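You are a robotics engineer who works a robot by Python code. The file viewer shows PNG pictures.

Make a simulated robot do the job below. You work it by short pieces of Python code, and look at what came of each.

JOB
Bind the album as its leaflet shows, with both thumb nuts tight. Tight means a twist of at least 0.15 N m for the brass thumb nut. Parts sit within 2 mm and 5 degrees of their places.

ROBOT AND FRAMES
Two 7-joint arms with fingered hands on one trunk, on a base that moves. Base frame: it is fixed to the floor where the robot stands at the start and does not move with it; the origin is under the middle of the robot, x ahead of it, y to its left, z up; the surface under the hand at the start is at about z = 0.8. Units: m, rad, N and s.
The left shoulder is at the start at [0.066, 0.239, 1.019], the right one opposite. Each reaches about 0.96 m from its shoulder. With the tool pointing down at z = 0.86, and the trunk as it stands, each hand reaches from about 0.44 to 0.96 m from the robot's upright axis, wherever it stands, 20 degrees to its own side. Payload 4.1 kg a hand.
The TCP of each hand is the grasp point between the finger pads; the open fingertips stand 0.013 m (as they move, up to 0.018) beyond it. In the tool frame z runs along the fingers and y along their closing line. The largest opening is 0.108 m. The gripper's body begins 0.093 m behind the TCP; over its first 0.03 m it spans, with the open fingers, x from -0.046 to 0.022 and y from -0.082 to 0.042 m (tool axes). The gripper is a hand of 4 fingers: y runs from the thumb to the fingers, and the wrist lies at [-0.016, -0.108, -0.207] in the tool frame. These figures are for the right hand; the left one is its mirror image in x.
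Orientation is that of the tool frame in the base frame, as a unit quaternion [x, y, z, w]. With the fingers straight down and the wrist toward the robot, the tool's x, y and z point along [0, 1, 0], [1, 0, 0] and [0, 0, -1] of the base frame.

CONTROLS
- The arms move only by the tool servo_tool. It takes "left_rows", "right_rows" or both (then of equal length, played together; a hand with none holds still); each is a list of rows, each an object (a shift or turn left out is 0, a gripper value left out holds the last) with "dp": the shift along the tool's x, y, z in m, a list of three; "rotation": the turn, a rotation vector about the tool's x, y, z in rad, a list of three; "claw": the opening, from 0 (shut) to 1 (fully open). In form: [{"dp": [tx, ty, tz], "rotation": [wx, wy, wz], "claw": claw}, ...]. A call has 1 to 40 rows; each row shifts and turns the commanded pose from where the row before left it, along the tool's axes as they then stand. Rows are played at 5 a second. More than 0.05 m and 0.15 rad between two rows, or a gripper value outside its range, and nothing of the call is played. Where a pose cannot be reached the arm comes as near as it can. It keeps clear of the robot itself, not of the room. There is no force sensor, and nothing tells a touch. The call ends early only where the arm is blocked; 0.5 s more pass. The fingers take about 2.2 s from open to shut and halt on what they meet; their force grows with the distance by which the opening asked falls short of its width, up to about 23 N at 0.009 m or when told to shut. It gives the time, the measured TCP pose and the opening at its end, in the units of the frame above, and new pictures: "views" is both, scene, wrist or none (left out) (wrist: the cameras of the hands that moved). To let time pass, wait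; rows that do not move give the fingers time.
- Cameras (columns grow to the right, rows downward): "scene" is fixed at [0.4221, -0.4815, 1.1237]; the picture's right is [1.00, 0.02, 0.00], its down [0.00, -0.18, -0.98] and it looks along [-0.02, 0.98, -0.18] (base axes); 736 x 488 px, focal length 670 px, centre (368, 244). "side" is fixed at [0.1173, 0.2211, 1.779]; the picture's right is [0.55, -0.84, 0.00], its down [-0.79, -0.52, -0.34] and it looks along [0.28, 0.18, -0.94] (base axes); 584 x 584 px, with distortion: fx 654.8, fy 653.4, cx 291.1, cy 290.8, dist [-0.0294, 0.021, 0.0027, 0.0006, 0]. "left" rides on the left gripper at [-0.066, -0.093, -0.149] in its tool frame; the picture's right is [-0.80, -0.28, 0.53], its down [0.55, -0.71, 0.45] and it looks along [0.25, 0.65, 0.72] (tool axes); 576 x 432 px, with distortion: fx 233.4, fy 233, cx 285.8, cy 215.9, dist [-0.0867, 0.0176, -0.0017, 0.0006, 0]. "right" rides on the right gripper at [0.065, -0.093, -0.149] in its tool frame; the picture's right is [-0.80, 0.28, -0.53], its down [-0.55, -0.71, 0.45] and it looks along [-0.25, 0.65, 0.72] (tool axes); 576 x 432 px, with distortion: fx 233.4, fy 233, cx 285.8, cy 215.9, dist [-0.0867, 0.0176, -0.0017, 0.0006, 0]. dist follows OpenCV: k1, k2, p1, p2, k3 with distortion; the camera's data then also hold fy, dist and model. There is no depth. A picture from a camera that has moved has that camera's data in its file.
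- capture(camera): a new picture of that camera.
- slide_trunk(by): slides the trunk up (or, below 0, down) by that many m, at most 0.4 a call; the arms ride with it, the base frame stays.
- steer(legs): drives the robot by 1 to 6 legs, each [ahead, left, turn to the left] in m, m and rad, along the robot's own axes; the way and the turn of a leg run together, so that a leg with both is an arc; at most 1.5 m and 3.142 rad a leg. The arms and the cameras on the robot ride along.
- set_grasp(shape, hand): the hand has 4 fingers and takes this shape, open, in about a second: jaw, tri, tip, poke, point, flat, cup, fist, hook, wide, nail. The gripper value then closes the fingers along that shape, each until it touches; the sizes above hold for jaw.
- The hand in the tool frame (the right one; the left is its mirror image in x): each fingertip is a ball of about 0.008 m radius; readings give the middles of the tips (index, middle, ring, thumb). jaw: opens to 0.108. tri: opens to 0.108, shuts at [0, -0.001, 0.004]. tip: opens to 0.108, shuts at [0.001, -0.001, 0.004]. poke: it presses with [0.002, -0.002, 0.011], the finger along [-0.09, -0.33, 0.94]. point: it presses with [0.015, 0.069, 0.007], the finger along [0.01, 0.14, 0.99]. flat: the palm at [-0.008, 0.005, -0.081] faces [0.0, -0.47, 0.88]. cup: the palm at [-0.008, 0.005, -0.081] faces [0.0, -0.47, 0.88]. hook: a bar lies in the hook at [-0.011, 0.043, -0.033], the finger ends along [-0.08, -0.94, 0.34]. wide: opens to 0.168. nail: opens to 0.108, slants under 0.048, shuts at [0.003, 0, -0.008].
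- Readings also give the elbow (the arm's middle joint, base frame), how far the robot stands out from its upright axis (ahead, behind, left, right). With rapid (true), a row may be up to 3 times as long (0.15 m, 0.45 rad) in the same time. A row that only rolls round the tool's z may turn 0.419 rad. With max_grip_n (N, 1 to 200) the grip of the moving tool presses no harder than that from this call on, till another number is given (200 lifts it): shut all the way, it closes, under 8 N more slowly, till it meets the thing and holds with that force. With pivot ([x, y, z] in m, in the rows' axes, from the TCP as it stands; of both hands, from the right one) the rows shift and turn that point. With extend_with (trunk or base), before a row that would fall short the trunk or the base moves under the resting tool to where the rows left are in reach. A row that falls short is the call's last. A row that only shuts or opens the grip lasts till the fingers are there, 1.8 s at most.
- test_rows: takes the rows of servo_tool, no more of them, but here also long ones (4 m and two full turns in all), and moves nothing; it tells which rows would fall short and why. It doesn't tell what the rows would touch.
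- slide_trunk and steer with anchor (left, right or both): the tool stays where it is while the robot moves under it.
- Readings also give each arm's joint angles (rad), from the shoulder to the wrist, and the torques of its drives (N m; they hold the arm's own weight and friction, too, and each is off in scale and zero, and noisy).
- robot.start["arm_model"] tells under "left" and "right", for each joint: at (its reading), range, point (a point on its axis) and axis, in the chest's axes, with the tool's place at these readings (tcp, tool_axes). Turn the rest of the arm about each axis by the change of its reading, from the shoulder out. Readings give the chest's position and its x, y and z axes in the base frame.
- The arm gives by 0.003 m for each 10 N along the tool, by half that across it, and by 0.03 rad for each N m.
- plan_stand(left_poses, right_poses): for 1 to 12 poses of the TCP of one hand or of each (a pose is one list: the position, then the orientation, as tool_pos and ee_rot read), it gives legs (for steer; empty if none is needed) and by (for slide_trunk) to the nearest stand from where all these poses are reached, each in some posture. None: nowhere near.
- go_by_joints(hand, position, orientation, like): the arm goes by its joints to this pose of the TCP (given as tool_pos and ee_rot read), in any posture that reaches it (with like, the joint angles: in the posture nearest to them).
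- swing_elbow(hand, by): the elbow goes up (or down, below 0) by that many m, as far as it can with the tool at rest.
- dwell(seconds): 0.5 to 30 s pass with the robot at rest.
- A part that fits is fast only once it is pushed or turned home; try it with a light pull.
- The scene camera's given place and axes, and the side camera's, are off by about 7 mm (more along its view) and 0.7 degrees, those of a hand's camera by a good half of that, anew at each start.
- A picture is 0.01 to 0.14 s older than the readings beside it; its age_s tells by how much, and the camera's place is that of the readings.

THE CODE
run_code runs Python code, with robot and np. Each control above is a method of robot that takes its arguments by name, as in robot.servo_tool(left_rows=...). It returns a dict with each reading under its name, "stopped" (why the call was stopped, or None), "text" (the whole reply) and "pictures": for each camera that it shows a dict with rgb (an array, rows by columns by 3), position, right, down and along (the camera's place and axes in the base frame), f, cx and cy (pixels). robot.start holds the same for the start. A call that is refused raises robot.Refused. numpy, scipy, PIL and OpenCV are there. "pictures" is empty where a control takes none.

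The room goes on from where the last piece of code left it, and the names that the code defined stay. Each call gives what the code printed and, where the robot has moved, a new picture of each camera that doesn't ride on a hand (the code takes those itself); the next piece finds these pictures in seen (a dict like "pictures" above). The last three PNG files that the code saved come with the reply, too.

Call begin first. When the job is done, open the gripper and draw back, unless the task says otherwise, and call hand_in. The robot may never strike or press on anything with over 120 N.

Request:
begin()

```text
The code runs in /workdir/runs/start0.
time: 0.0
left_tool_pos: [0.3938, 0.5477, 1.0795]
left_ee_rot: [0.707, 0.707, -0.001, -0.001]
left_opening: 0.1076
left_shape: jaw
left_fingertips: [[-0.0086, 0.0614, 0.0036], [0.0096, 0.0624, 0.0038], [0.0276, 0.0621, 0.0002], [0.0076, -0.0615, 0.0023]]
left_joint angles: [-0.175, 1.538, 1.066, 2.094, 1.709, -1.784, 0.476]
left_joint torques: [4.54, 25.89, 7.81, -1.63, -0.85, 0.64, 0.16]
left_elbow: [0.0648, 0.621, 1.0303]
right_tool_pos: [0.5539, 0.1018, 1.1362]
right_ee_rot: [0.707, 0.707, -0.001, 0.0]
right_opening: 0.1076
right_shape: jaw
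right_fingertips: [[0.0085, 0.0617, 0.0037], [-0.0098, 0.0624, 0.0041], [-0.0284, 0.0621, 0.0], [-0.0077, -0.0603, 0.0014]]
right_joint angles: [2.077, 0.55, -1.094, 1.349, -1.71, 1.747, -1.911]
right_joint torques: [20.58, 11.41, 7.49, -3.29, -0.16, -0.3, -0.01]
right_elbow: [0.4108, -0.2356, 1.2555]
trunk travel left (down, up): [-0.525, 0.415]
robot x, y, heading: [0.0024, 0.0011, 0.001]
stands out: [0.635, 0.289, 0.694, 0.312]
chest position: [0.0039, 0.0017, 1.0175]
chest axes: [[1.0, 0.0, -0.003], [0.0, 1.0, -0.0024], [0.003, 0.0024, 1.0]]
at 0 s; pictures: scene, side
```

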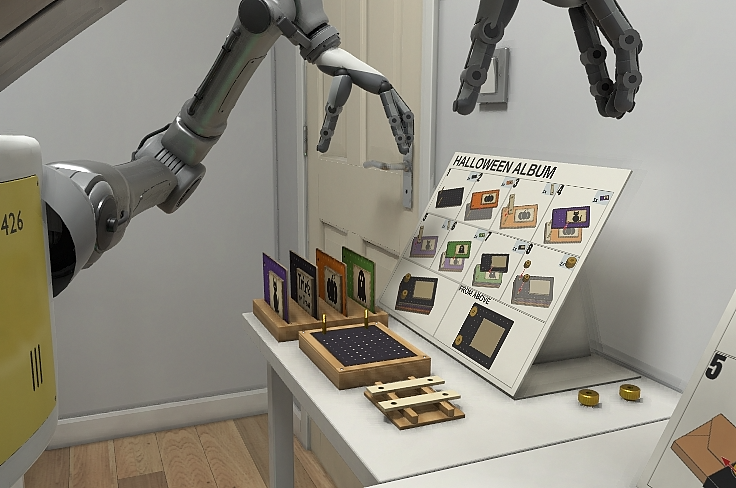

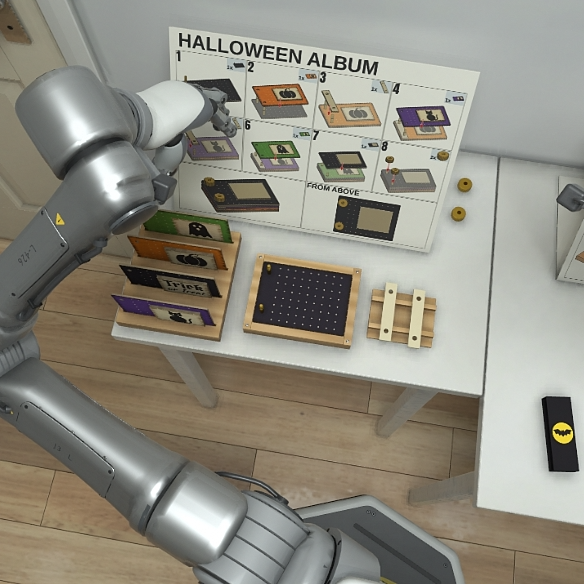

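```python
import numpy as np, cv2, json
from PIL import Image
print(robot.start.keys())
for k,v in robot.start.items():
    if k not in('pictures','text'): print(k, v)
for k,p in robot.start['pictures'].items():
    print(k,{a:b for a,b in p.items() if a!='rgb'})
def crop(img,box,s,name):
    im=Image.fromarray(img).crop(box); im=im.resize((int(im.width*s),int(im.height*s)),Image.LANCZOS); im.save(name)
P=robot.start['pictures']
crop(P['side']['rgb'],(160,20,490,260),4,'a.png')
crop(P['scene']['rgb'],(370,140,650,400),4,'b.png')
crop(P['side']['rgb'],(100,190,490,370),3.5,'c.png')
```

```text
dict_keys(['stopped', 'text', 'time', 'left_tool_pos', 'left_ee_rot', 'left_opening', 'left_shape', 'left_fingertips', 'left_joint angles', 'left_joint torques', 'left_elbow', 'right_tool_pos', 'right_ee_rot', 'right_opening', 'right_shape', 'right_fingertips', 'right_joint angles', 'right_joint torques', 'right_elbow', 'trunk travel left (down, up)', 'robot x, y, heading', 'stands out', 'chest position', 'chest axes', 'pictures', 'arm_model'])
stopped None
time 0.0
left_tool_pos [0.3938, 0.5477, 1.0795]
left_ee_rot [0.707, 0.707, -0.001, -0.001]
left_opening 0.1076
left_shape jaw
left_fingertips [[-0.0086, 0.0614, 0.0036], [0.0096, 0.0624, 0.0038], [0.0276, 0.0621, 0.0002], [0.0076, -0.0615, 0.0023]]
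left_joint angles [-0.175, 1.538, 1.066, 2.094, 1.709, -1.784, 0.476]
left_joint torques [4.54, 25.89, 7.81, -1.63, -0.85, 0.64, 0.16]
left_elbow [0.0648, 0.621, 1.0303]
right_tool_pos [0.5539, 0.1018, 1.1362]
right_ee_rot [0.707, 0.707, -0.001, 0.0]
right_opening 0.1076
right_shape jaw
right_fingertips [[0.0085, 0.0617, 0.0037], [-0.0098, 0.0624, 0.0041], [-0.0284, 0.0621, 0.0], [-0.0077, -0.0603, 0.0014]]
right_joint angles [2.077, 0.55, -1.094, 1.349, -1.71, 1.747, -1.911]
right_joint torques [20.58, 11.41, 7.49, -3.29, -0.16, -0.3, -0.01]
right_elbow [0.4108, -0.2356, 1.2555]
trunk travel left (down, up) [-0.525, 0.415]
robot x, y, heading [0.0024, 0.0011, 0.001]
stands out [0.635, 0.289, 0.694, 0.312]
chest position [0.0039, 0.0017, 1.0175]
chest axes [[1.0, 0.0, -0.003], [0.0, 1.0, -0.0024], [0.003, 0.0024, 1.0]]
arm_model {'left': {'at': [-0.17418, 1.53729, 1.06587, 2.09492, 1.70815, -1.7839, 0.47647], 'range': [[-1.15192, 2.96706], [-0.40143, 2.56563], [-2.56563, 2.56563], [0.03491, 2.51327], [-2.86234, 2.86234], [-2.00713, 2.00713], [-3.00197, 3.00197]], 'point': [[0.067, 0.1632, 0.0009], [0.0632, 0.2367, 0.0014], [0.0567, 0.3513, -0.0017], [0.061, 0.6206, 0.016], [0.1287, 0.6011, 0.1008], [0.2788, 0.5577, 0.2746], [0.3122, 0.5578, 0.2308]], 'axis': [[0.0009, -0.9546, -0.2978], [0.9853, 0.0516, -0.1626], [0.0567, -0.998, 0.0265], [0.7845, 0.0281, -0.6195], [-0.563, 0.4511, -0.6925], [-0.3649, -0.8875, -0.2814], [-0.6057, -0.0032, 0.7957]], 'slides': [False, False, False, False, False, False, False], 'tcp': [0.3881, 0.5423, 0.0681], 'tool_axes': [[-0.0001, 1.0, 0.004], [1.0, 0.0, 0.0049], [0.0049, 0.004, -1.0]]}, 'right': {'at': [2.07747, 0.5496, -1.0938, 1.34949, -1.7099, 1.74777, -1.91114], 'range': [[-1.15192, 2.96706], [-0.40143, 2.56563], [-2.56563, 2.56563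], [0.03491, 2.51327], [-2.86234, 2.86234], [-2.00713, 2.00713], [-3.00197, 3.00197]], 'point': [[0.067, -0.1681, 0.0001], [0.0859, -0.2322, 0.0309], [0.1831, -0.2435, 0.0911], [0.4087, -0.2392, 0.239], [0.4513, -0.1511, 0.2898], [0.4372, 0.0788, 0.3295], [0.4705, 0.079, 0.2858]], 'axis': [[-0.0009, -0.9561, 0.2932], [0.4878, -0.2564, -0.8345], [0.8457, -0.0984, 0.5245], [-0.5328, -0.2138, 0.8188], [0.1548, 0.9266, 0.3426], [-0.7501, 0.336, -0.5696], [0.6057, 0.0031, -0.7957]], 'slides': [False, False, False, False, False, False, False], 'tcp': [0.5464, 0.0958, 0.1232], 'tool_axes': [[0.0, 1.0, 0.0039], [1.0, 0.0, 0.0048], [0.0048, 0.0039, -1.0]]}}
scene {'position': array([ 0.4221, -0.4815,  1.1237]), 'right': array([0.9999, 0.0162, 0.    ]), 'down': array([ 0.0029, -0.1802, -0.9836]), 'along': array([-0.0159,  0.9835, -0.1802]), 'f': 670.4, 'cx': 368.0, 'cy': 244.0, 'age_s': 0.073}
right {'position': array([0.4603, 0.1651, 1.2861]), 'right': array([ 0.2816, -0.7981,  0.5326]), 'down': array([-0.7063, -0.5482, -0.448 ]), 'along': array([ 0.6496, -0.2499, -0.7181]), 'f': 233.4, 'cx': 285.8, 'cy': 215.9, 'fy': 233.0, 'dist': array([-0.0867,  0.0176, -0.0017,  0.0006,  0.    ]), 'model': 'radial', 'age_s': 0.046}
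left {'position': array([0.3017, 0.4814, 1.2315]), 'right': array([-0.283 , -0.7979, -0.5322]), 'down': array([-0.707 ,  0.5485, -0.4464]), 'along': array([ 0.6481,  0.2499, -0.7194]), 'f': 233.4, 'cx': 285.8, 'cy': 215.9, 'fy': 233.0, 'dist': array([-0.0867,  0.0176, -0.0017,  0.0006,  0.    ]), 'model': 'radial', 'age_s': 0.04}
side {'position': array([0.1173, 0.2211, 1.779 ]), 'right': array([ 0.5483, -0.8363,  0.    ]), 'down': array([-0.7876, -0.5164, -0.3362]), 'along': array([ 0.2811,  0.1843, -0.9418]), 'f': 654.8, 'cx': 291.1, 'cy': 290.8, 'fy': 653.4, 'dist': array([-0.0294,  0.021 ,  0.0027,  0.0006,  0.    ]), 'model': 'radial', 'age_s': 0.098}
at 0 s; pictures: a.png, b.png, c.png
```

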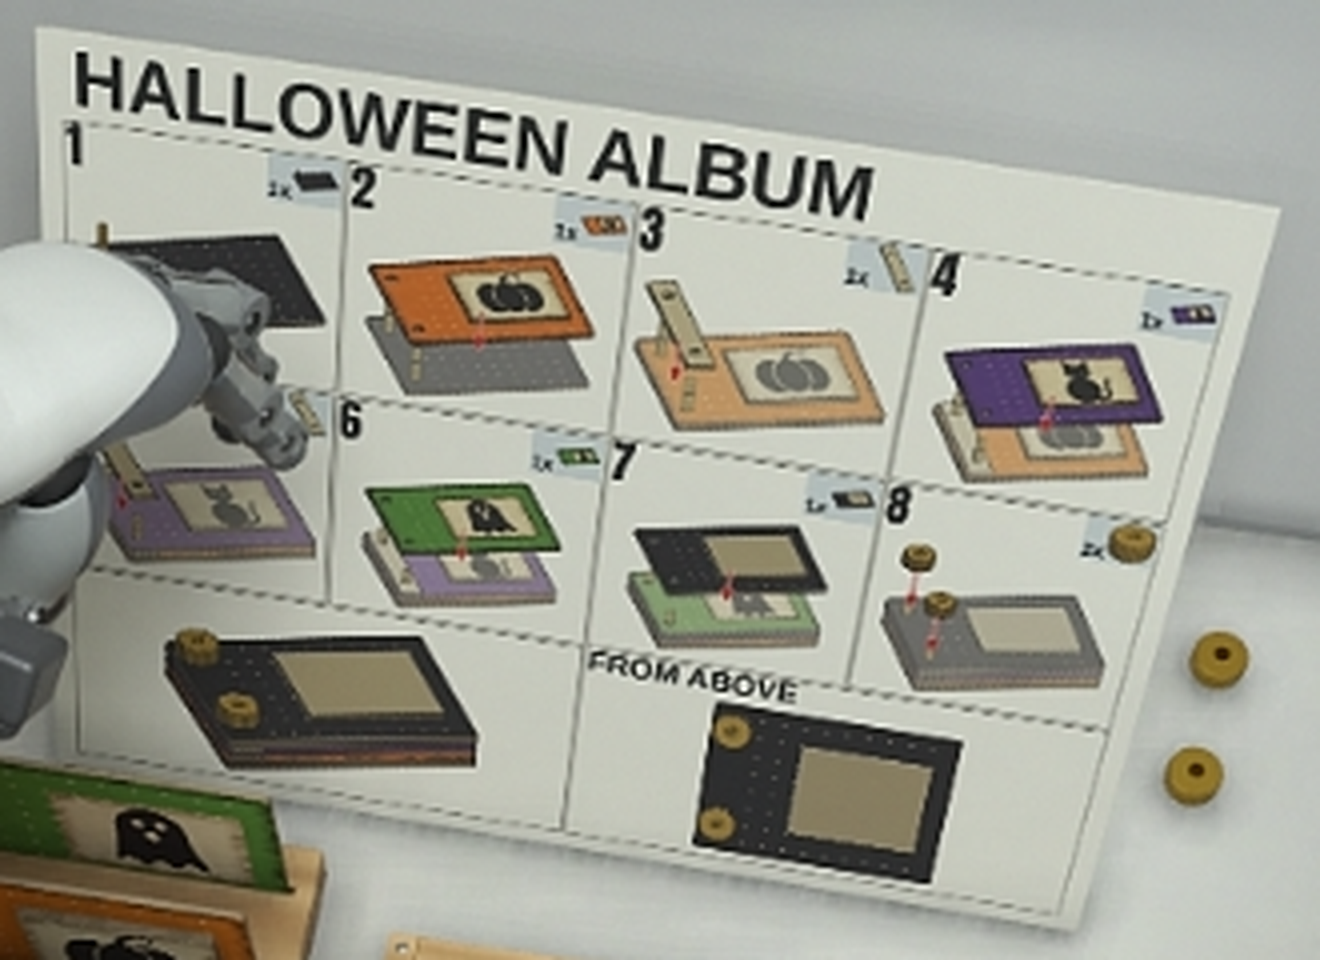

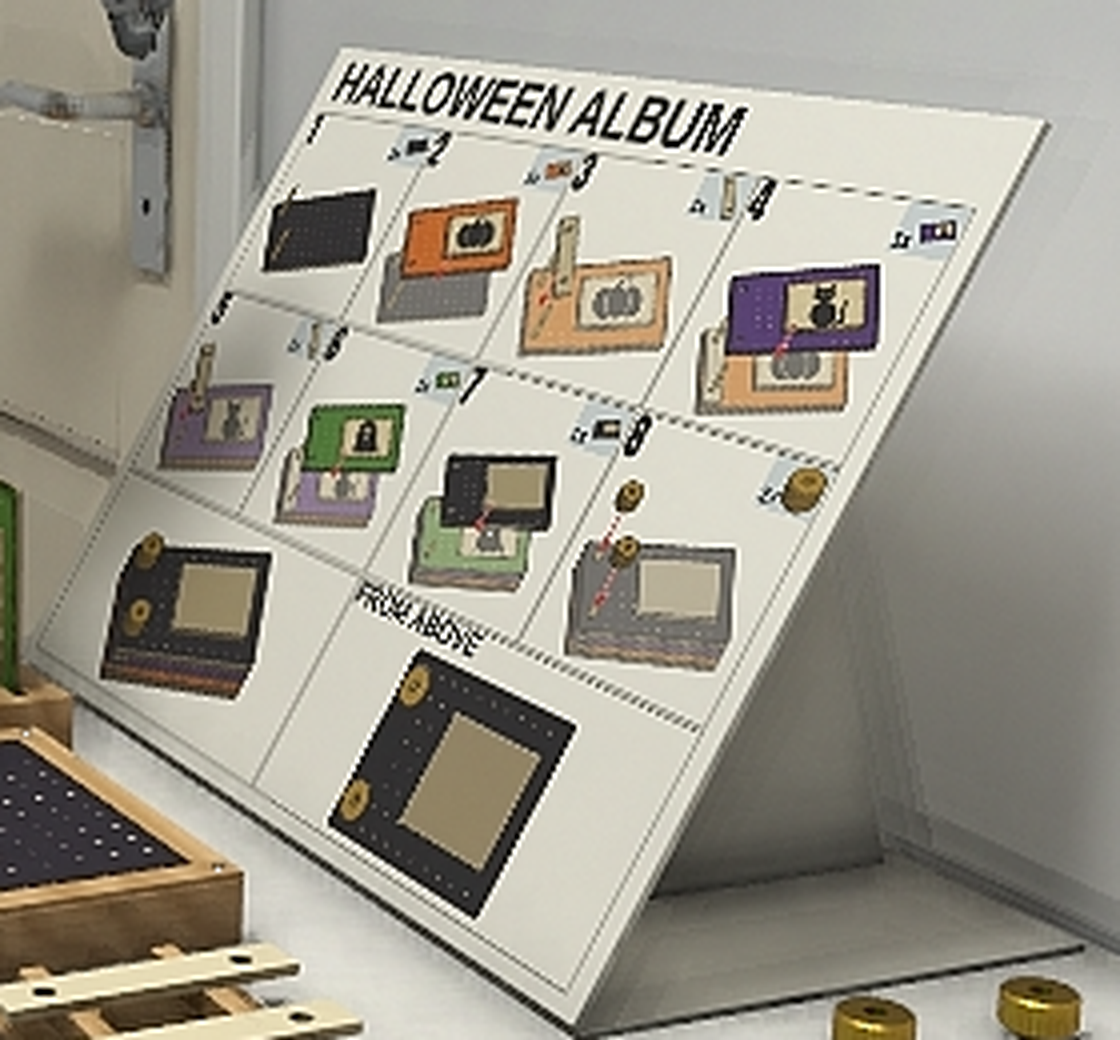

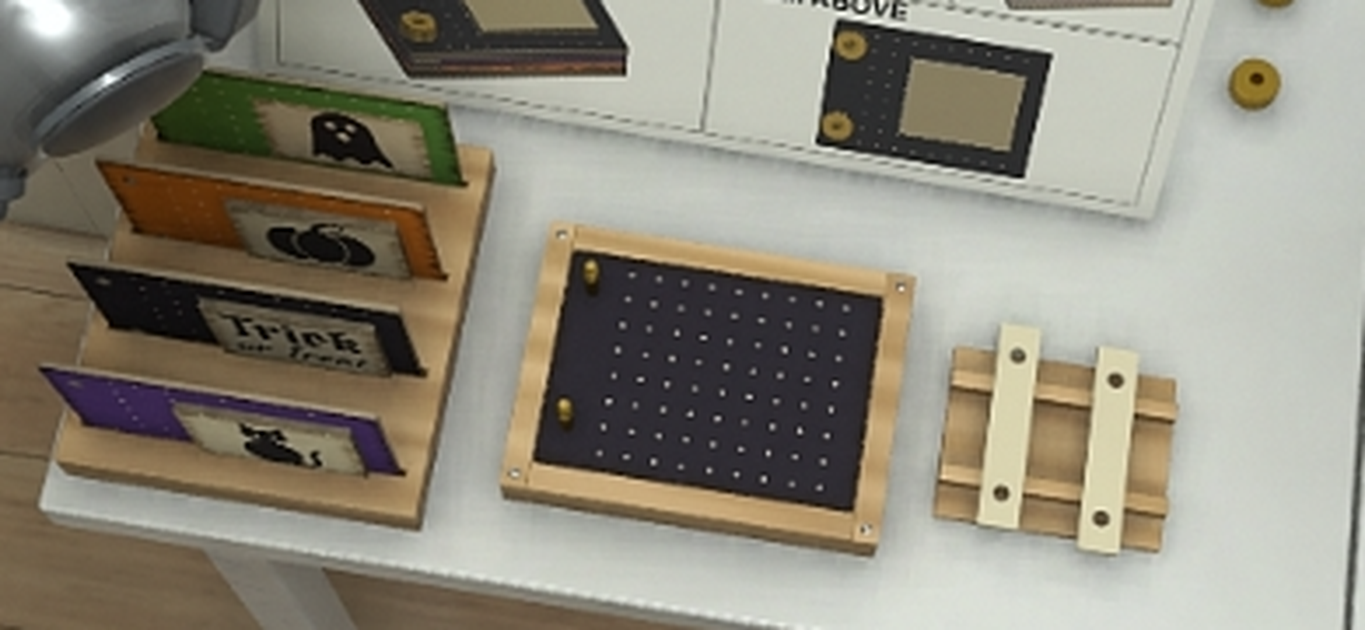

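```python
from scipy.spatial.transform import Rotation as Rot
from scipy.optimize import least_squares
np.set_printoptions(precision=4,suppress=True,linewidth=160)
def camK(c):
    return np.array([[c['f'],0,c['cx']],[0,c.get('fy',c['f']),c['cy']],[0,0,1.]]), np.array(c.get('dist',np.zeros(5)),float)
def camR(c):
    R=np.array([c['right'],c['down'],c['along']]).T
    u,s,vt=np.linalg.svd(R); return u@vt
def ray(c,uv):
    K,d=camK(c)
    p=cv2.undistortPointsIter(np.array([[uv]],float),K,d,None,None,(cv2.TERM_CRITERIA_COUNT|cv2.TERM_CRITERIA_EPS,100,1e-10))[0,0]
    v=camR(c)@np.array([p[0],p[1],1]); return np.array(c['position'],float),v/np.linalg.norm(v)
def proj(c,X):
    X=np.atleast_2d(np.array(X,float)); K,d=camK(c)
    Y=(X-c['position'])@camR(c)
    return cv2.projectPoints(Y,np.zeros(3),np.zeros(3),K,d)[0][:,0,:]
def onz(c,uv,z):
    o,v=ray(c,uv); return o+v*(z-o[2])/v[2]
def tri(*obs):
    A=np.zeros((3,3));b=np.zeros(3);rs=[]
    for c,uv in obs:
        o,v=ray(c,uv);M=np.eye(3)-np.outer(v,v);A+=M;b+=M@o;rs.append((o,M))
    X=np.linalg.solve(A,b)
    return X,[round(float(np.linalg.norm(M@(X-o))),4) for o,M in rs]
def gcrop(img,box,s,name,step=10):
    from PIL import ImageDraw
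    x0,y0,x1,y1=box
    im=Image.fromarray(img).crop(box); im=im.resize((int(im.width*s),int(im.height*s)),Image.BICUBIC)
    d=ImageDraw.Draw(im)
    for x in range((x0//step+1)*step,x1,step):
        X=(x-x0+.5)*s; d.line([(X,0),(X,8)],fill=(255,0,0)); d.text((X+2,8),str(x),fill=(255,0,0))
    for y in range((y0//step+1)*step,y1,step):
        Y=(y-y0+.5)*s; d.line([(0,Y),(8,Y)],fill=(255,0,0)); d.text((10,Y-5),str(y),fill=(255,0,0))
    im.save(name)
Image.fromarray(np.hstack([P['left']['rgb'],P['right']['rgb']])).resize((1728,648),Image.LANCZOS).save('a.png')
gcrop(P['scene']['rgb'],(240,240,480,440),6,'b.png')
gcrop(P['side']['rgb'],(100,200,360,360),5.5,'c.png')
```

```text
at 0 s; pictures: a.png, b.png, c.png
```

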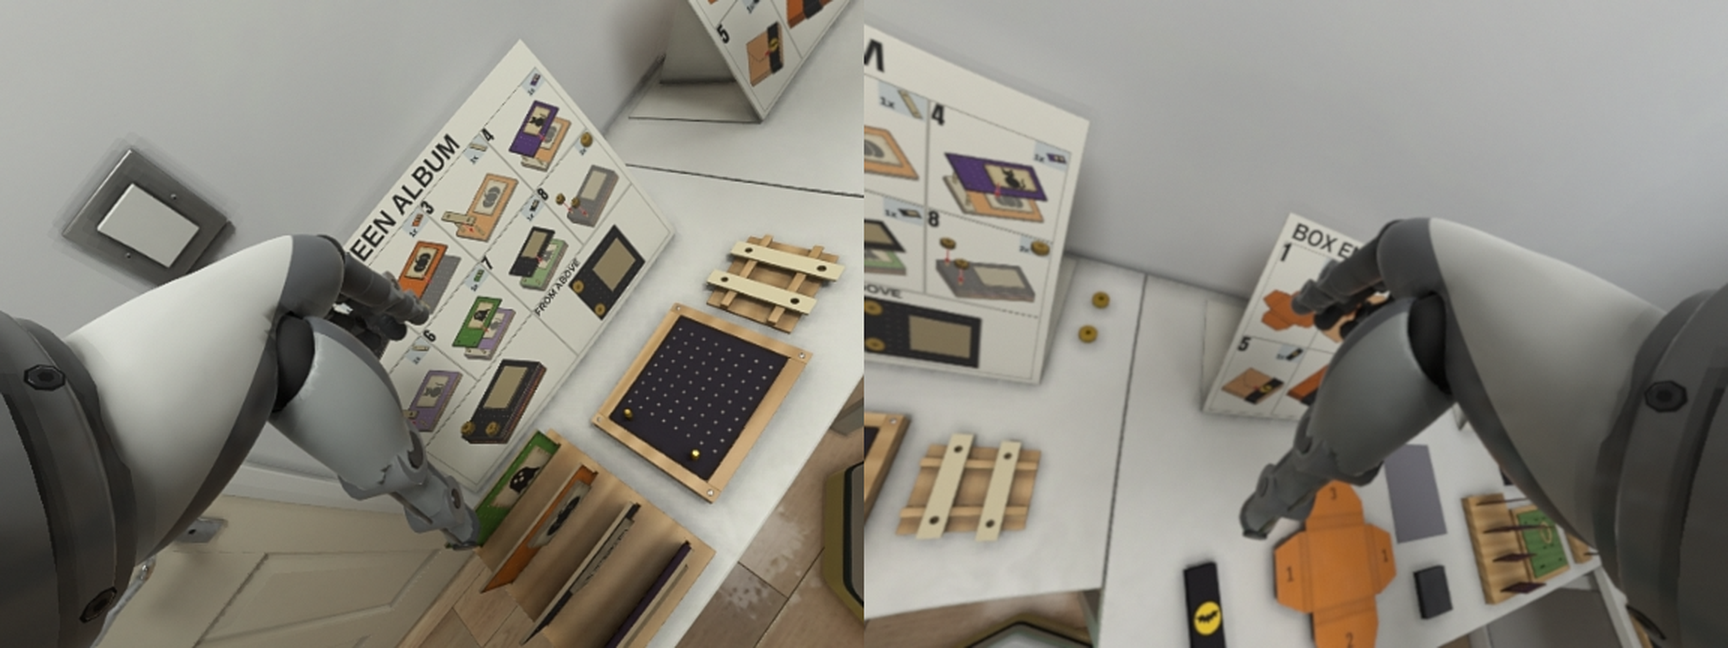

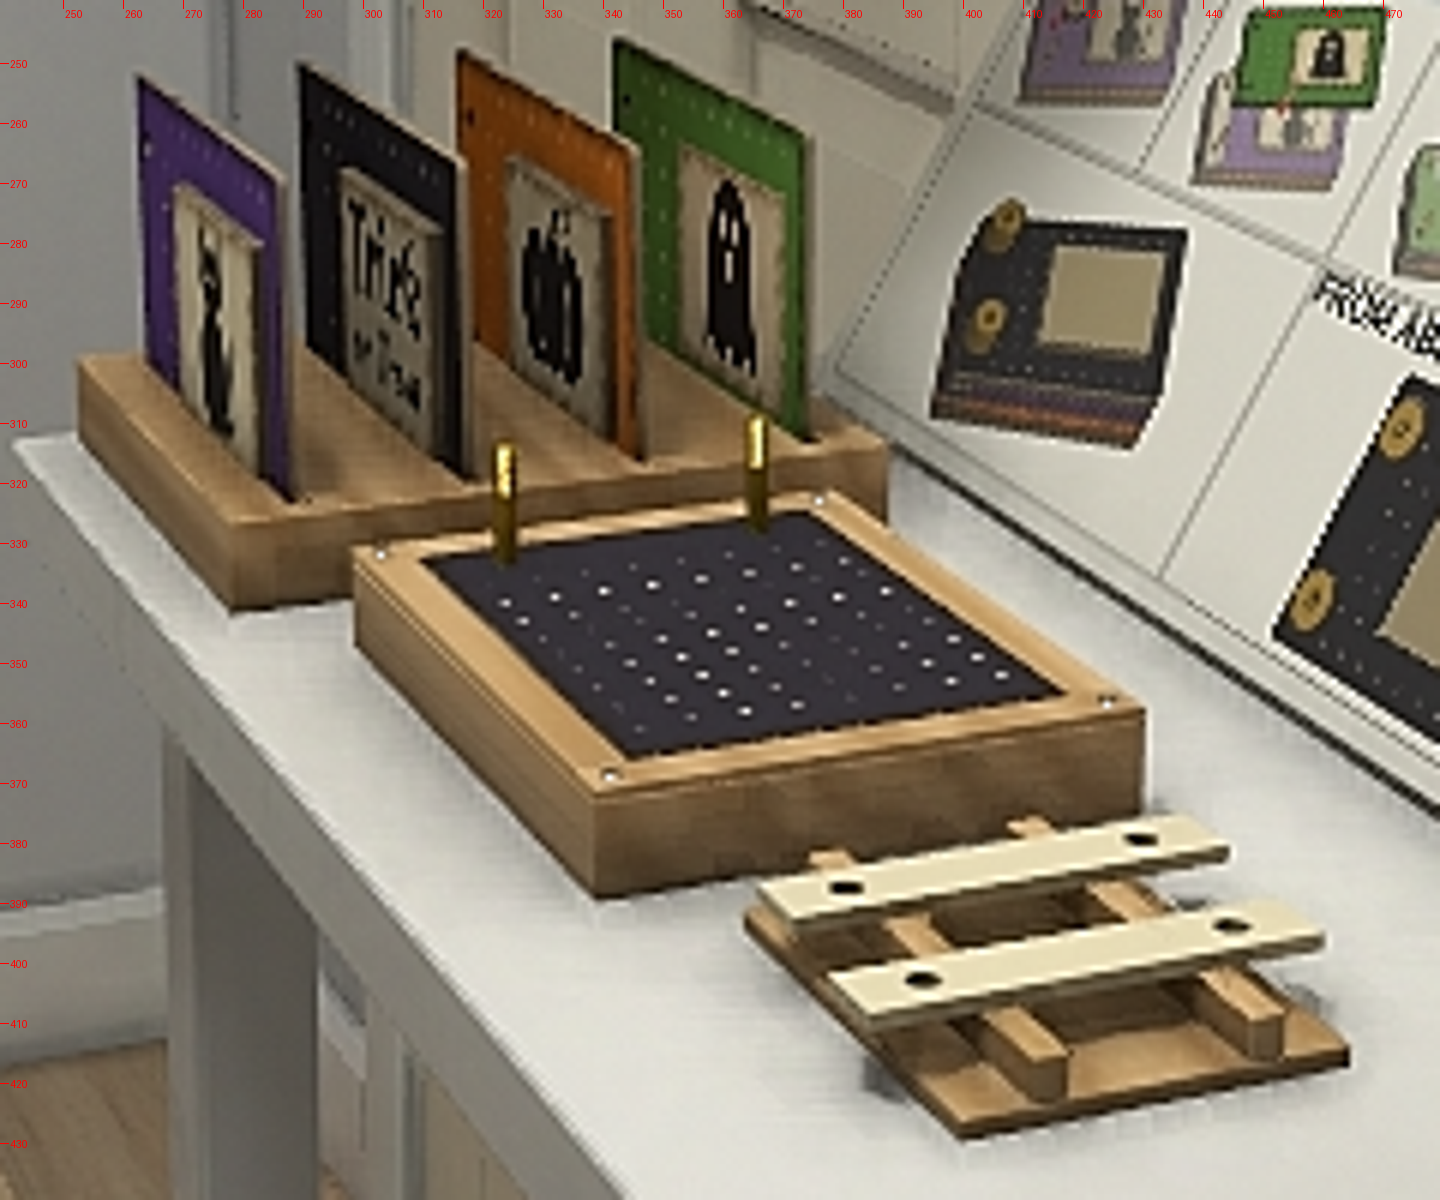

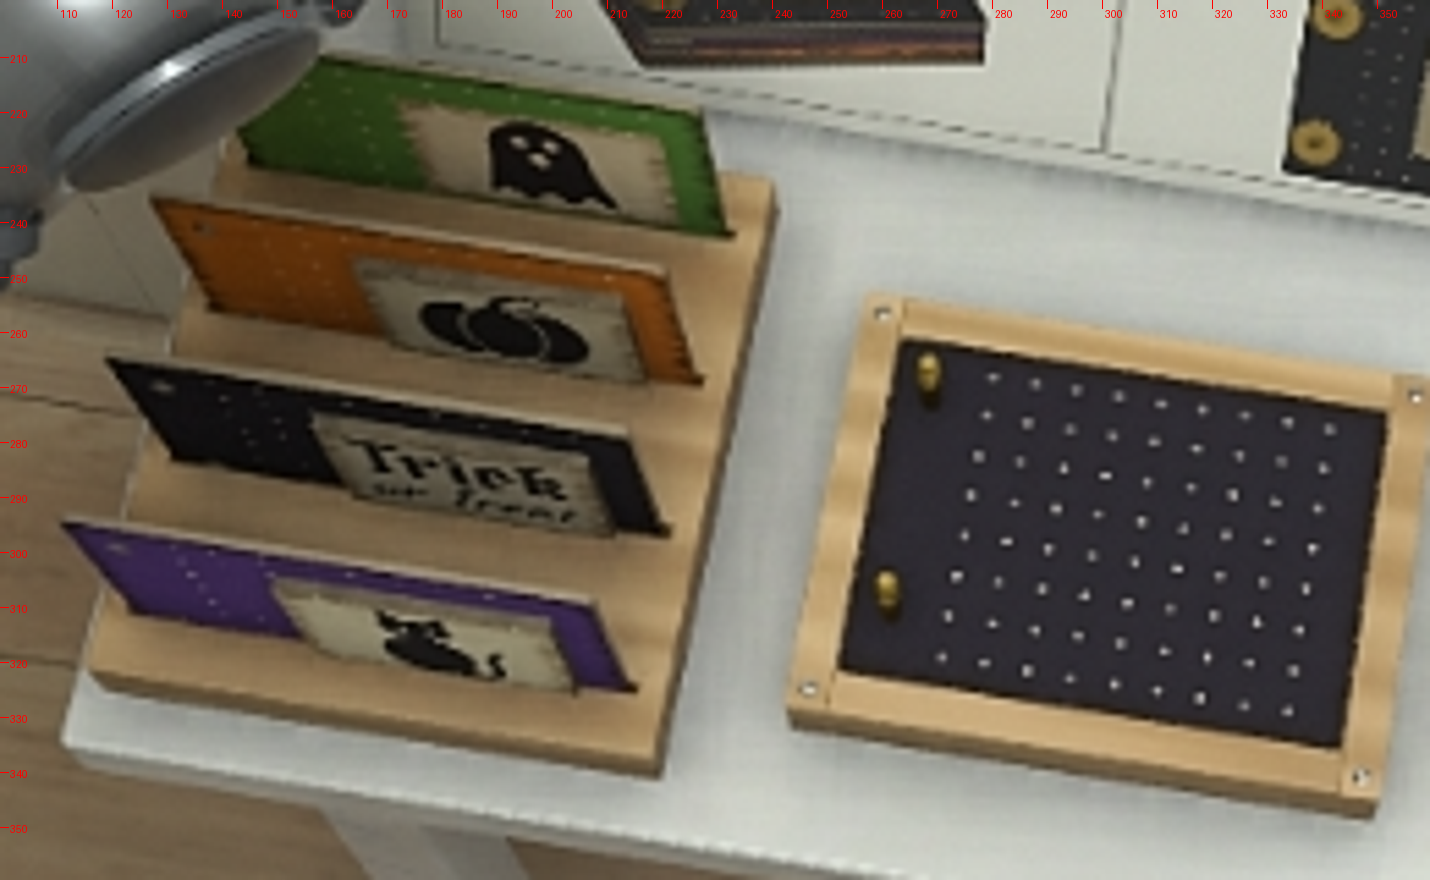

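```python
sc=P['scene'];sd=P['side'];L0=P['left']
def u(box,s,X,Y): return (box[0]+X/s-.5,box[1]+Y/s-.5)
S=lambda X,Y:u((240,240),6,X,Y)
D=lambda X,Y:u((100,200),5.5,X,Y)
Lf=lambda X,Y:u((0,0),1.5,X,Y)
pts={'screwNL':(S(380,553),D(808,688),Lf(710,492)),'screwFL':(S(820,500),D(882,314),Lf(598,420)),'screwFR':(S(1107,702),D(1415,395),Lf(679,309)),'screwNR':(S(609,775),D(1360,776),Lf(803,356)),
'postN':(S(505,446),D(887,582),Lf(696,453)),'postF':(S(757,418),D(928,365),Lf(627,412)),
'purTL':(S(138,74),D(62,520),None),'purTR':(S(283,176),D(595,600),None),'purBR':(S(292,500),D(630,688),None),
'blkTL':(S(300,62),D(107,356),None),'blkTR':(S(463,160),D(628,432),None),
'orTL':(S(459,49),D(152,196),None),'orTR':(S(636,148),D(665,268),None),'grTR':(S(808,136),D(702,108),None),
'rackNR':(S(230,520),D(660,765),None),'rackFR':(S(887,440),D(773,180),None),'rackNL':(S(78,360),D(90,672),None),'tableNL':(S(12,440),D(62,740),None)}
W={}
for k,(a,b,c) in pts.items():
    X,r=tri((sc,a),(sd,b)); W[k]=X
    print(k,X,r, tri((sc,a),(sd,b),(L0,c)) if c else '')
print(np.linalg.norm(W['postN']-W['postF']),np.linalg.norm(W['purTL']-W['purTR']))
d=W['screwFL']-W['screwNL'];print(np.degrees(np.arctan2(d[1],d[0])))
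d=W['screwNR']-W['screwNL'];print(np.degrees(np.arctan2(d[1],d[0])))
for nm,a,b in [('nut1',(588,393),(458.5,212.5)),('nut2',(629,388),(464.5,184))]:
    print(nm,tri((sc,a),(sd,b)))
C=lambda X,Y:u((100,190),3.5,X,Y)
for nm,a,b in [('s1N',S(846,887),C(1001,492)),('s1F',S(1141,839),C(1018,355)),('s2N',S(922,978),C(1101,518)),('s2F',S(1231,926),C(1116,380))]:
    W[nm]=tri((sc,a),(sd,b))[0];print(nm,tri((sc,a),(sd,b)))
for nm,a,b in [('lfTL',(455,152),(169,27)),('lfTR',(631,170),(479.5,72)),('lfBR',(513,398),(429,252))]:
    print(nm,tri((sc,a),(sd,b)))
```

```text
screwNL [0.3163 0.4332 0.8295] [0.0019, 0.0019] (array([0.3152, 0.4355, 0.8283]), [0.0009, 0.0037, 0.003])
screwFL [0.4202 0.4791 0.829 ] [0.0016, 0.0016] (array([0.4187, 0.4825, 0.8268]), [0.0006, 0.0045, 0.0045])
screwFR [0.4824 0.3392 0.8276] [0.0019, 0.0019] (array([0.4811, 0.3419, 0.8248]), [0.0011, 0.0048, 0.0048])
screwNR [0.3785 0.2934 0.8279] [0.0019, 0.0019] (array([0.3773, 0.2959, 0.8258]), [0.0009, 0.0042, 0.0037])
postN [0.3467 0.426  0.858 ] [0.0017, 0.0017] (array([0.3452, 0.4285, 0.8566]), [0.0003, 0.004, 0.0037])
postF [0.4052 0.4521 0.8577] [0.0017, 0.0017] (array([0.4038, 0.4551, 0.8557]), [0.0005, 0.0043, 0.0042])
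purTL [0.2319 0.6    0.9122] [0.0012, 0.0012] 
purTR [0.2891 0.4732 0.9119] [0.0013, 0.0013] 
purBR [0.2897 0.4741 0.8298] [0.0016, 0.0016] 
blkTL [0.2739 0.6186 0.9121] [0.0011, 0.0011] 
blkTR [0.331  0.4929 0.9117] [0.0011, 0.0011] 
orTL [0.3165 0.6371 0.9124] [0.0009, 0.0009] 
orTR [0.3735 0.5117 0.9111] [0.0016, 0.0016] 
grTR [0.4169 0.5307 0.9104] [0.0018, 0.0018] 
rackNR [0.2768 0.4544 0.8305] [0.0011, 0.0011] 
rackFR [0.4374 0.5289 0.83  ] [0.0016, 0.0016] 
rackNL [0.2123 0.6014 0.8306] [0.001, 0.001] 
tableNL [0.1936 0.6047 0.8067] [0.0022, 0.0022] 
0.06402963213465045 0.13905698012988665
23.867558123991255
-66.01197440713878
nut1 (array([0.6672, 0.2556, 0.8149]), [0.0022, 0.0022])
nut2 (array([0.7202, 0.2724, 0.8143]), [0.0019, 0.0019])
s1N (array([0.4267, 0.2534, 0.8209]), [0.0021, 0.0021])
s1F (array([0.4855, 0.2793, 0.8207]), [0.0021, 0.0021])
s2N (array([0.4405, 0.2113, 0.8207]), [0.0021, 0.0021])
s2F (array([0.4994, 0.2372, 0.8203]), [0.0021, 0.0021])
lfTL (array([0.5559, 0.7067, 1.0707]), [0.0004, 0.0004])
lfTR (array([0.7221, 0.3214, 1.0674]), [0.0012, 0.0012])
lfBR (array([0.5827, 0.262 , 0.8056]), [0.0028, 0.0028])
at 0 s; pictures: none, as the robot has not moved
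```

```python
import time
AM=robot.start['arm_model']
def fk_chest(h,q,full=False):
    m=AM[h];R=np.eye(3);t=np.zeros(3);pts=[];axs=[]
    for i in range(7):
        a=np.array(m['axis'][i]);a=a/np.linalg.norm(a);p=np.array(m['point'][i])
        pts.append(R@p+t);axs.append(R@a)
        Ri=Rot.from_rotvec(a*(q[i]-m['at'][i])).as_matrix()
        t=R@(p-Ri@p)+t;R=R@Ri
    T=np.array(m['tool_axes']).T
    if full: return R@np.array(m['tcp'])+t,R@T,np.array(pts),np.array(axs)
    return R@np.array(m['tcp'])+t,R@T
TH=np.radians(24.0)
e1=np.array([np.cos(TH),np.sin(TH),0]);e2=np.array([-np.sin(TH),np.cos(TH),0]);e3=np.array([0,0,1.])
E=np.array([e1,e2,e3]).T
def T2B(p): return E@np.array(p,float)
def B2T(p): return np.array(p,float)@E
for k,v in W.items(): print(k,B2T(v))
for uv in [(478,508),(482,396),(584,522),(498,157)]: print(uv,B2T(onz(sd,uv,0.805)))
for uv in [(365,496),(460,552),(300,510),(215,403),(385,435),(415,498)]: print('floor',uv,onz(sd,uv,0.3),B2T(onz(sd,uv,0.0)))
def Rzy(z,y):
    z=np.array(z,float);z/=np.linalg.norm(z);y=np.array(y,float);y=y-z*(y@z);y/=np.linalg.norm(y)
    return np.array([np.cross(y,z),y,z]).T
def ik(h,p,R,cp,cR,q0=None,n=12,seed=0):
    m=AM[h];rg=np.array(m['range']);pc=cR.T@(p-cp);Rc=cR.T@R;out=[];rs=np.random.RandomState(seed)
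    mid=rg.mean(1);half=(rg[:,1]-rg[:,0])/2
    for k in range(n):
        qi=np.clip(np.array(q0),rg[:,0]+1e-3,rg[:,1]-1e-3) if (q0 is not None and k==0) else mid+half*rs.uniform(-.8,.8,7)
        def f(q):
            a,B=fk_chest(h,q);return np.r_[(a-pc)*10,Rot.from_matrix(B@Rc.T).as_rotvec()*3,0.02*((q-mid)/half)**3]
        r=least_squares(f,qi,bounds=(rg[:,0],rg[:,1]),max_nfev=60)
        if np.linalg.norm(r.fun[:6])<0.02:
            mg=np.min(half-abs(r.x-mid))
            if not any(np.abs(r.x-o[1]).max()<0.2 for o in out): out.append((mg,r.x,cR@fk_chest(h,r.x,True)[2][3]+cp))
    return sorted(out,key=lambda o:-o[0])
t0=time.time()
for base in [(0,0,-24),(-0.05,0.2,0),(-0.1,0.25,0)]:
    cp=T2B([base[0],base[1],1.0175]);cR=Rot.from_euler('z',24+base[2],degrees=True).as_matrix()
    print('BASE',base)
    for nm,h,p,R in [('Lgrab','left',[0.548,0.44,0.885],Rzy(-e2,e1)),('Lflat','left',[0.52,0.26,0.98],Rzy(-e2,-e3)),('Rplace','right',[0.52,0.19,0.85],Rzy(-e3,e1)),('Rstrip','right',[0.52,0.248,0.85],Rzy(-e3,e2))]:
        o=ik(h,T2B(p),R,cp,cR,n=5)
        print(nm,[(round(a,2),b.round(2),B2T(c).round(2)) for a,b,c in o[:2]])
print(time.time()-t0)
```

```text
screwNL [0.4652 0.2671 0.8295]
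screwFL [0.5787 0.2668 0.829 ]
screwFR [0.5787 0.1136 0.8276]
screwNR [0.4652 0.1141 0.8279]
postN [0.49   0.2481 0.858 ]
postF [0.5541 0.2482 0.8577]
purTL [0.4559 0.4538 0.9122]
purTR [0.4566 0.3147 0.9119]
purBR [0.4575 0.3153 0.8298]
blkTL [0.5019 0.4537 0.9121]
blkTR [0.5028 0.3156 0.9117]
orTL [0.5482 0.4533 0.9124]
orTR [0.5493 0.3156 0.9111]
grTR [0.5967 0.3152 0.9104]
rackNR [0.4377 0.3026 0.8305]
rackFR [0.6147 0.3053 0.83  ]
rackNL [0.4386 0.463  0.8306]
tableNL [0.4228 0.4737 0.8067]
s1N [0.4929 0.0579 0.8209]
s1F [0.5572 0.0577 0.8207]
s2N [0.4883 0.0138 0.8207]
s2F [0.5527 0.0135 0.8203]
(478, 508) [ 0.2603 -0.1034  0.805 ]
(482, 396) [ 0.4211 -0.0986  0.805 ]
(584, 522) [ 0.2653 -0.2525  0.805 ]
(498, 157) [ 0.8383 -0.1002  0.805 ]
floor (365, 496) [0.2524 0.119  0.3   ] [ 0.2955 -0.024   0.    ]
floor (460, 552) [ 0.2651 -0.1069  0.3   ] [ 0.199  -0.2785  0.    ]
floor (300, 510) [0.1513 0.2207 0.3   ] [0.2343 0.1372 0.    ]
floor (215, 403) [0.2389 0.5066 0.3   ] [0.4703 0.4085 0.    ]
floor (385, 435) [0.3881 0.1489 0.3   ] [ 0.4593 -0.0575  0.    ]
floor (415, 498) [0.3079 0.0265 0.3   ] [ 0.3113 -0.1528  0.    ]
BASE (0, 0, -24)
Lgrab [(np.float64(0.41), array([ 0.03,  2.02, -1.48,  1.74,  1.1 ,  1.6 ,  1.87]), array([0.31, 0.52, 1.16])), (np.float64(0.14), array([-0.21,  0.67,  1.09,  1.36, -1.07,  1.57, -2.86]), array([0.2 , 0.45, 0.74]))]
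Lflat [(np.float64(0.47), array([-0.55,  1.26,  0.8 ,  1.8 , -0.86,  1.54, -1.15]), array([0.22, 0.56, 0.95])), (np.float64(0.24), array([ 1.1 ,  2.33, -1.68,  1.97, -0.19,  1.14, -1.91]), array([0.19, 0.53, 1.19]))]
Rplace [(np.float64(0.25), array([ 2.11, -0.15, -1.53,  1.56,  1.24, -1.22,  1.88]), array([ 0.34, -0.15,  1.16])), (np.float64(0.23), array([ 2.18, -0.18, -1.52,  1.14, -1.67,  1.14, -1.68]), array([ 0.33, -0.13,  1.17]))]
Rstrip [(np.float64(0.16), array([ 2.  , -0.24, -1.72,  0.79, -0.43,  0.84,  2.17]), array([ 0.35, -0.13,  1.1 ]))]
BASE (-0.05, 0.2, 0)
Lgrab [(np.float64(0.49), array([ 0.72,  1.45, -1.19,  2.02,  1.  ,  0.47,  1.85]), array([0.16, 0.8 , 1.  ])), (np.float64(0.48), array([ 0.21,  0.61,  0.18,  2.03,  1.66, -0.93,  0.89]), array([0.13, 0.66, 0.72]))]
Lflat [(np.float64(0.77), array([ 1.21,  1.17, -1.08,  1.75, -0.83,  0.96, -0.98]), array([0.29, 0.72, 1.04])), (np.float64(0.45), array([ 1.39,  1.26, -1.11,  2.06,  2.27, -0.82,  2.49]), array([0.28, 0.72, 1.1 ]))]
Rplace [(np.float64(0.65), array([ 1.89,  0.74, -1.66,  1.86, -1.91,  1.21, -1.51]), array([ 0.38, -0.13,  1.19])), (np.float64(0.29), array([ 1.52,  0.74, -1.4 ,  2.22,  0.94, -1.58,  1.82]), array([ 0.4 , -0.17,  1.07]))]
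Rstrip [(np.float64(0.72), array([ 1.75,  0.75, -1.77,  1.54, -0.74,  0.69,  2.28]), array([ 0.39, -0.15,  1.14]))]
BASE (-0.1, 0.25, 0)
Lgrab [(np.float64(0.57), array([ 0.84,  1.3 , -1.22,  1.94,  1.12,  0.36,  1.76]), array([0.16, 0.82, 0.98])), (np.float64(0.32), array([ 0.38,  0.45,  0.13,  1.53, -1.42,  1.  , -2.68]), array([0.15, 0.64, 0.71]))]
Lflat [(np.float64(0.95), array([ 1.3 ,  1.  , -1.14,  1.56, -0.85,  0.97, -0.98]), array([0.29, 0.72, 1.03])), (np.float64(0.48), array([ 1.44,  1.08, -1.14,  1.89,  2.21, -0.84,  2.52]), array([0.28, 0.73, 1.09]))]
Rplace [(np.float64(0.74), array([ 1.8 ,  0.85, -1.62,  1.77, -1.92,  1.16, -1.7 ]), array([ 0.32, -0.13,  1.17])), (np.float64(0.37), array([ 1.78,  0.88, -1.76,  2.14,  0.99, -1.2 ,  1.83]), array([ 0.32, -0.14,  1.16]))]
Rstrip [(np.float64(0.82), array([ 1.61,  0.79, -1.61,  1.38, -0.81,  0.88,  2.18]), array([ 0.34, -0.13,  1.1 ]))]
13.747791051864624
at 0 s; pictures: none, as the robot has not moved
```

```python
ST={}
def upd(r):
    for k,v in r.items():
        if k not in('text','pictures'): ST[k]=v
    if r.get('stopped'): print('STOPPED:',r['stopped'])
    return r
upd(robot.start)
d=T2B([-0.08,0.25,0])
r=upd(robot.steer(legs=[[float(d[0]),float(d[1]),0.0],[0,0,float(TH)]]))
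print(r['text'])
```

```text
time: 3.5
left_tool_pos: [-0.0384, 0.8588, 1.0792]
left_ee_rot: [0.543, 0.84, -0.002, 0.001]
left_opening: 0.1076
left_shape: jaw
left_fingertips: [[-0.0086, 0.0614, 0.0036], [0.0096, 0.0624, 0.0038], [0.0276, 0.0621, 0.0002], [0.0076, -0.0615, 0.0023]]
left_joint angles: [-0.175, 1.538, 1.065, 2.093, 1.709, -1.784, 0.476]
left_joint torques: [3.88, 26.15, 7.85, -1.92, -0.79, 0.69, 0.12]
left_elbow: [-0.3702, 0.7918, 1.0316]
right_tool_pos: [0.2895, 0.5171, 1.1364]
right_ee_rot: [0.543, 0.84, -0.002, 0.001]
right_opening: 0.1076
right_shape: jaw
right_fingertips: [[0.0085, 0.0617, 0.0037], [-0.0098, 0.0624, 0.0041], [-0.0284, 0.0621, 0.0], [-0.0077, -0.0603, 0.0014]]
right_joint angles: [2.079, 0.548, -1.094, 1.347, -1.709, 1.749, -1.913]
right_joint torques: [20.49, 12.5, 7.49, -3.15, -0.17, -0.3, 0.01]
right_elbow: [0.2976, 0.1507, 1.2582]
trunk travel left (down, up): [-0.525, 0.415]
robot x, y, heading: [-0.1748, 0.1992, 0.422]
stands out: [0.635, 0.289, 0.695, 0.312]
chest position: [-0.1708, 0.2008, 1.0181]
chest axes: [[0.9117, 0.4109, -0.0028], [-0.4109, 0.9117, -0.0029], [0.0014, 0.0038, 1.0]]
at 3 s; pictures: scene, side
```

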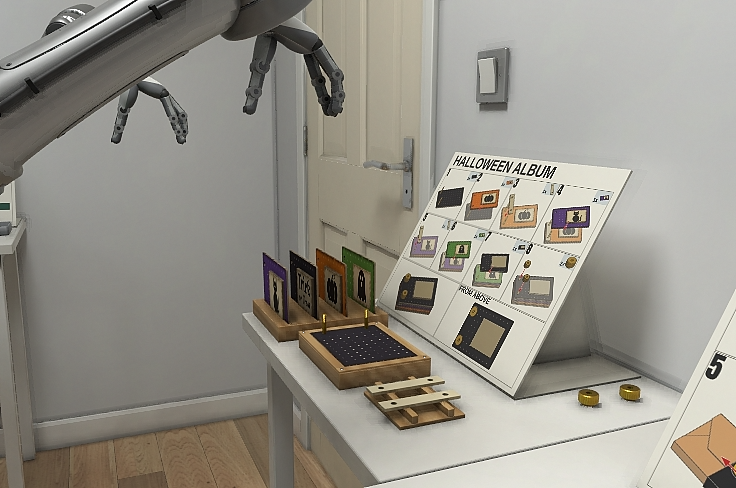

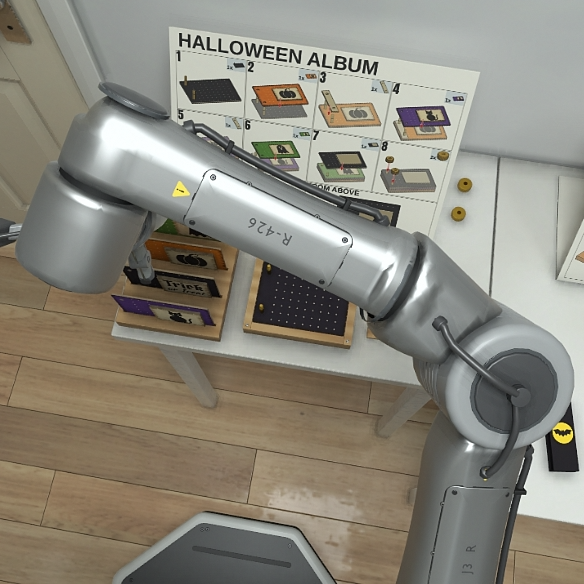

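```python
X_,Y_,Z_=np.eye(3)
def pose(h):
    return B2T(ST[h+'_tool_pos']), E.T@Rot.from_quat(ST[h+'_ee_rot']).as_matrix()
def mkrows(p0,R0,p1,R1,step=0.03,astep=0.12,n=None):
    p1=np.array(p1,float)
    w=Rot.from_matrix(R0.T@R1).as_rotvec()
    if n is None: n=max(1,int(np.ceil(max(np.linalg.norm(p1-p0)/step,np.linalg.norm(w)/astep))))
    rows=[];R=R0
    for i in range(n):
        rows.append({'dp':(R.T@(p1-p0)/n).tolist(),'rotation':(w/n).tolist()})
        R=R@Rot.from_rotvec(w/n).as_matrix()
    return rows
def play(h,rows,**kw):
    for i in range(0,len(rows),40):
        r=upd(robot.servo_tool(**{h+'_rows':rows[i:i+40]},**kw))
        if r.get('stopped'): break
    return r
def show(h):
    p,R=pose(h);print(h,'p',p,'y',R[:,1].round(3),'z',R[:,2].round(3),'open',ST[h+'_opening'],'q',ST[h+'_joint angles'])
def move(h,p,R=None,step=0.03,astep=0.12,claw=None,quiet=False,**kw):
    p0,R0=pose(h)
    if R is None:R=R0
    rows=mkrows(p0,R0,p,R,step,astep)
    if claw is not None:
        for w in rows:w['claw']=claw
    r=play(h,rows,**kw)
    p1,R1=pose(h)
    if not quiet: print(h,'at',p1,'err mm',((p1-np.array(p))*1e3).round(1),'deg',np.degrees(Rot.from_matrix(R1@R.T).as_rotvec()).round(2))
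    return r
def rel(h,d,step=0.03,**kw):
    p0,R0=pose(h)
    r=play(h,mkrows(p0,R0,p0+np.array(d),R0,step),**kw);return r
def tocam(c):
    c=dict(c)
    for k in('position','right','down','along'): c[k]=B2T(c[k])
    return c
def cap(n):
    r=robot.capture(camera=n)
    return tocam(r['pictures'][n])
def save(c,name,s=2):
    im=Image.fromarray(c['rgb']);im.resize((int(im.width*s),int(im.height*s)),Image.LANCZOS).save(name)
def Rz(deg): return Rot.from_euler('z',deg,degrees=True).as_matrix()
def Rx(deg): return Rot.from_euler('x',deg,degrees=True).as_matrix()
def Ry(deg): return Rot.from_euler('y',deg,degrees=True).as_matrix()
RD=Rzy(-Z_,X_)
move('right',[0.52,0.19,1.10],RD)
move('right',[0.52,0.19,0.96],RD)
show('right')
r=robot.capture(camera='right');print(r.keys(), r['text'][:600])
c=cap('right');save(c,'a.png',2.5)
print({k:v for k,v in c.items() if k!='rgb'})
```

```text
right at [0.519  0.1894 1.101 ] err mm [-1.  -0.6  1. ] deg [-0.06  0.1   0.24]
right at [0.5205 0.19   0.9602] err mm [0.5 0.  0.2] deg [ 0.32 -0.07 -0.33]
right p [0.5205 0.19   0.9602] y [ 1.    -0.006  0.001] z [ 0.001  0.006 -1.   ] open 0.1076 q [1.686, 0.915, -1.159, 1.813, -1.881, 1.525, -1.869]
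dict_keys(['stopped', 'text', 'taken', 'pictures']) taken
{'position': array([0.4266, 0.2535, 1.1092]), 'right': array([ 0.2787, -0.8007,  0.5303]), 'down': array([-0.7068, -0.5448, -0.4511]), 'along': array([ 0.6502, -0.2492, -0.7178]), 'f': 233.4, 'cx': 285.8, 'cy': 215.9, 'fy': 233.0, 'dist': array([-0.0867,  0.0176, -0.0017,  0.0006,  0.    ]), 'model': 'radial', 'age_s': 0.026}
at 7 s; pictures: scene, side, a.png
```

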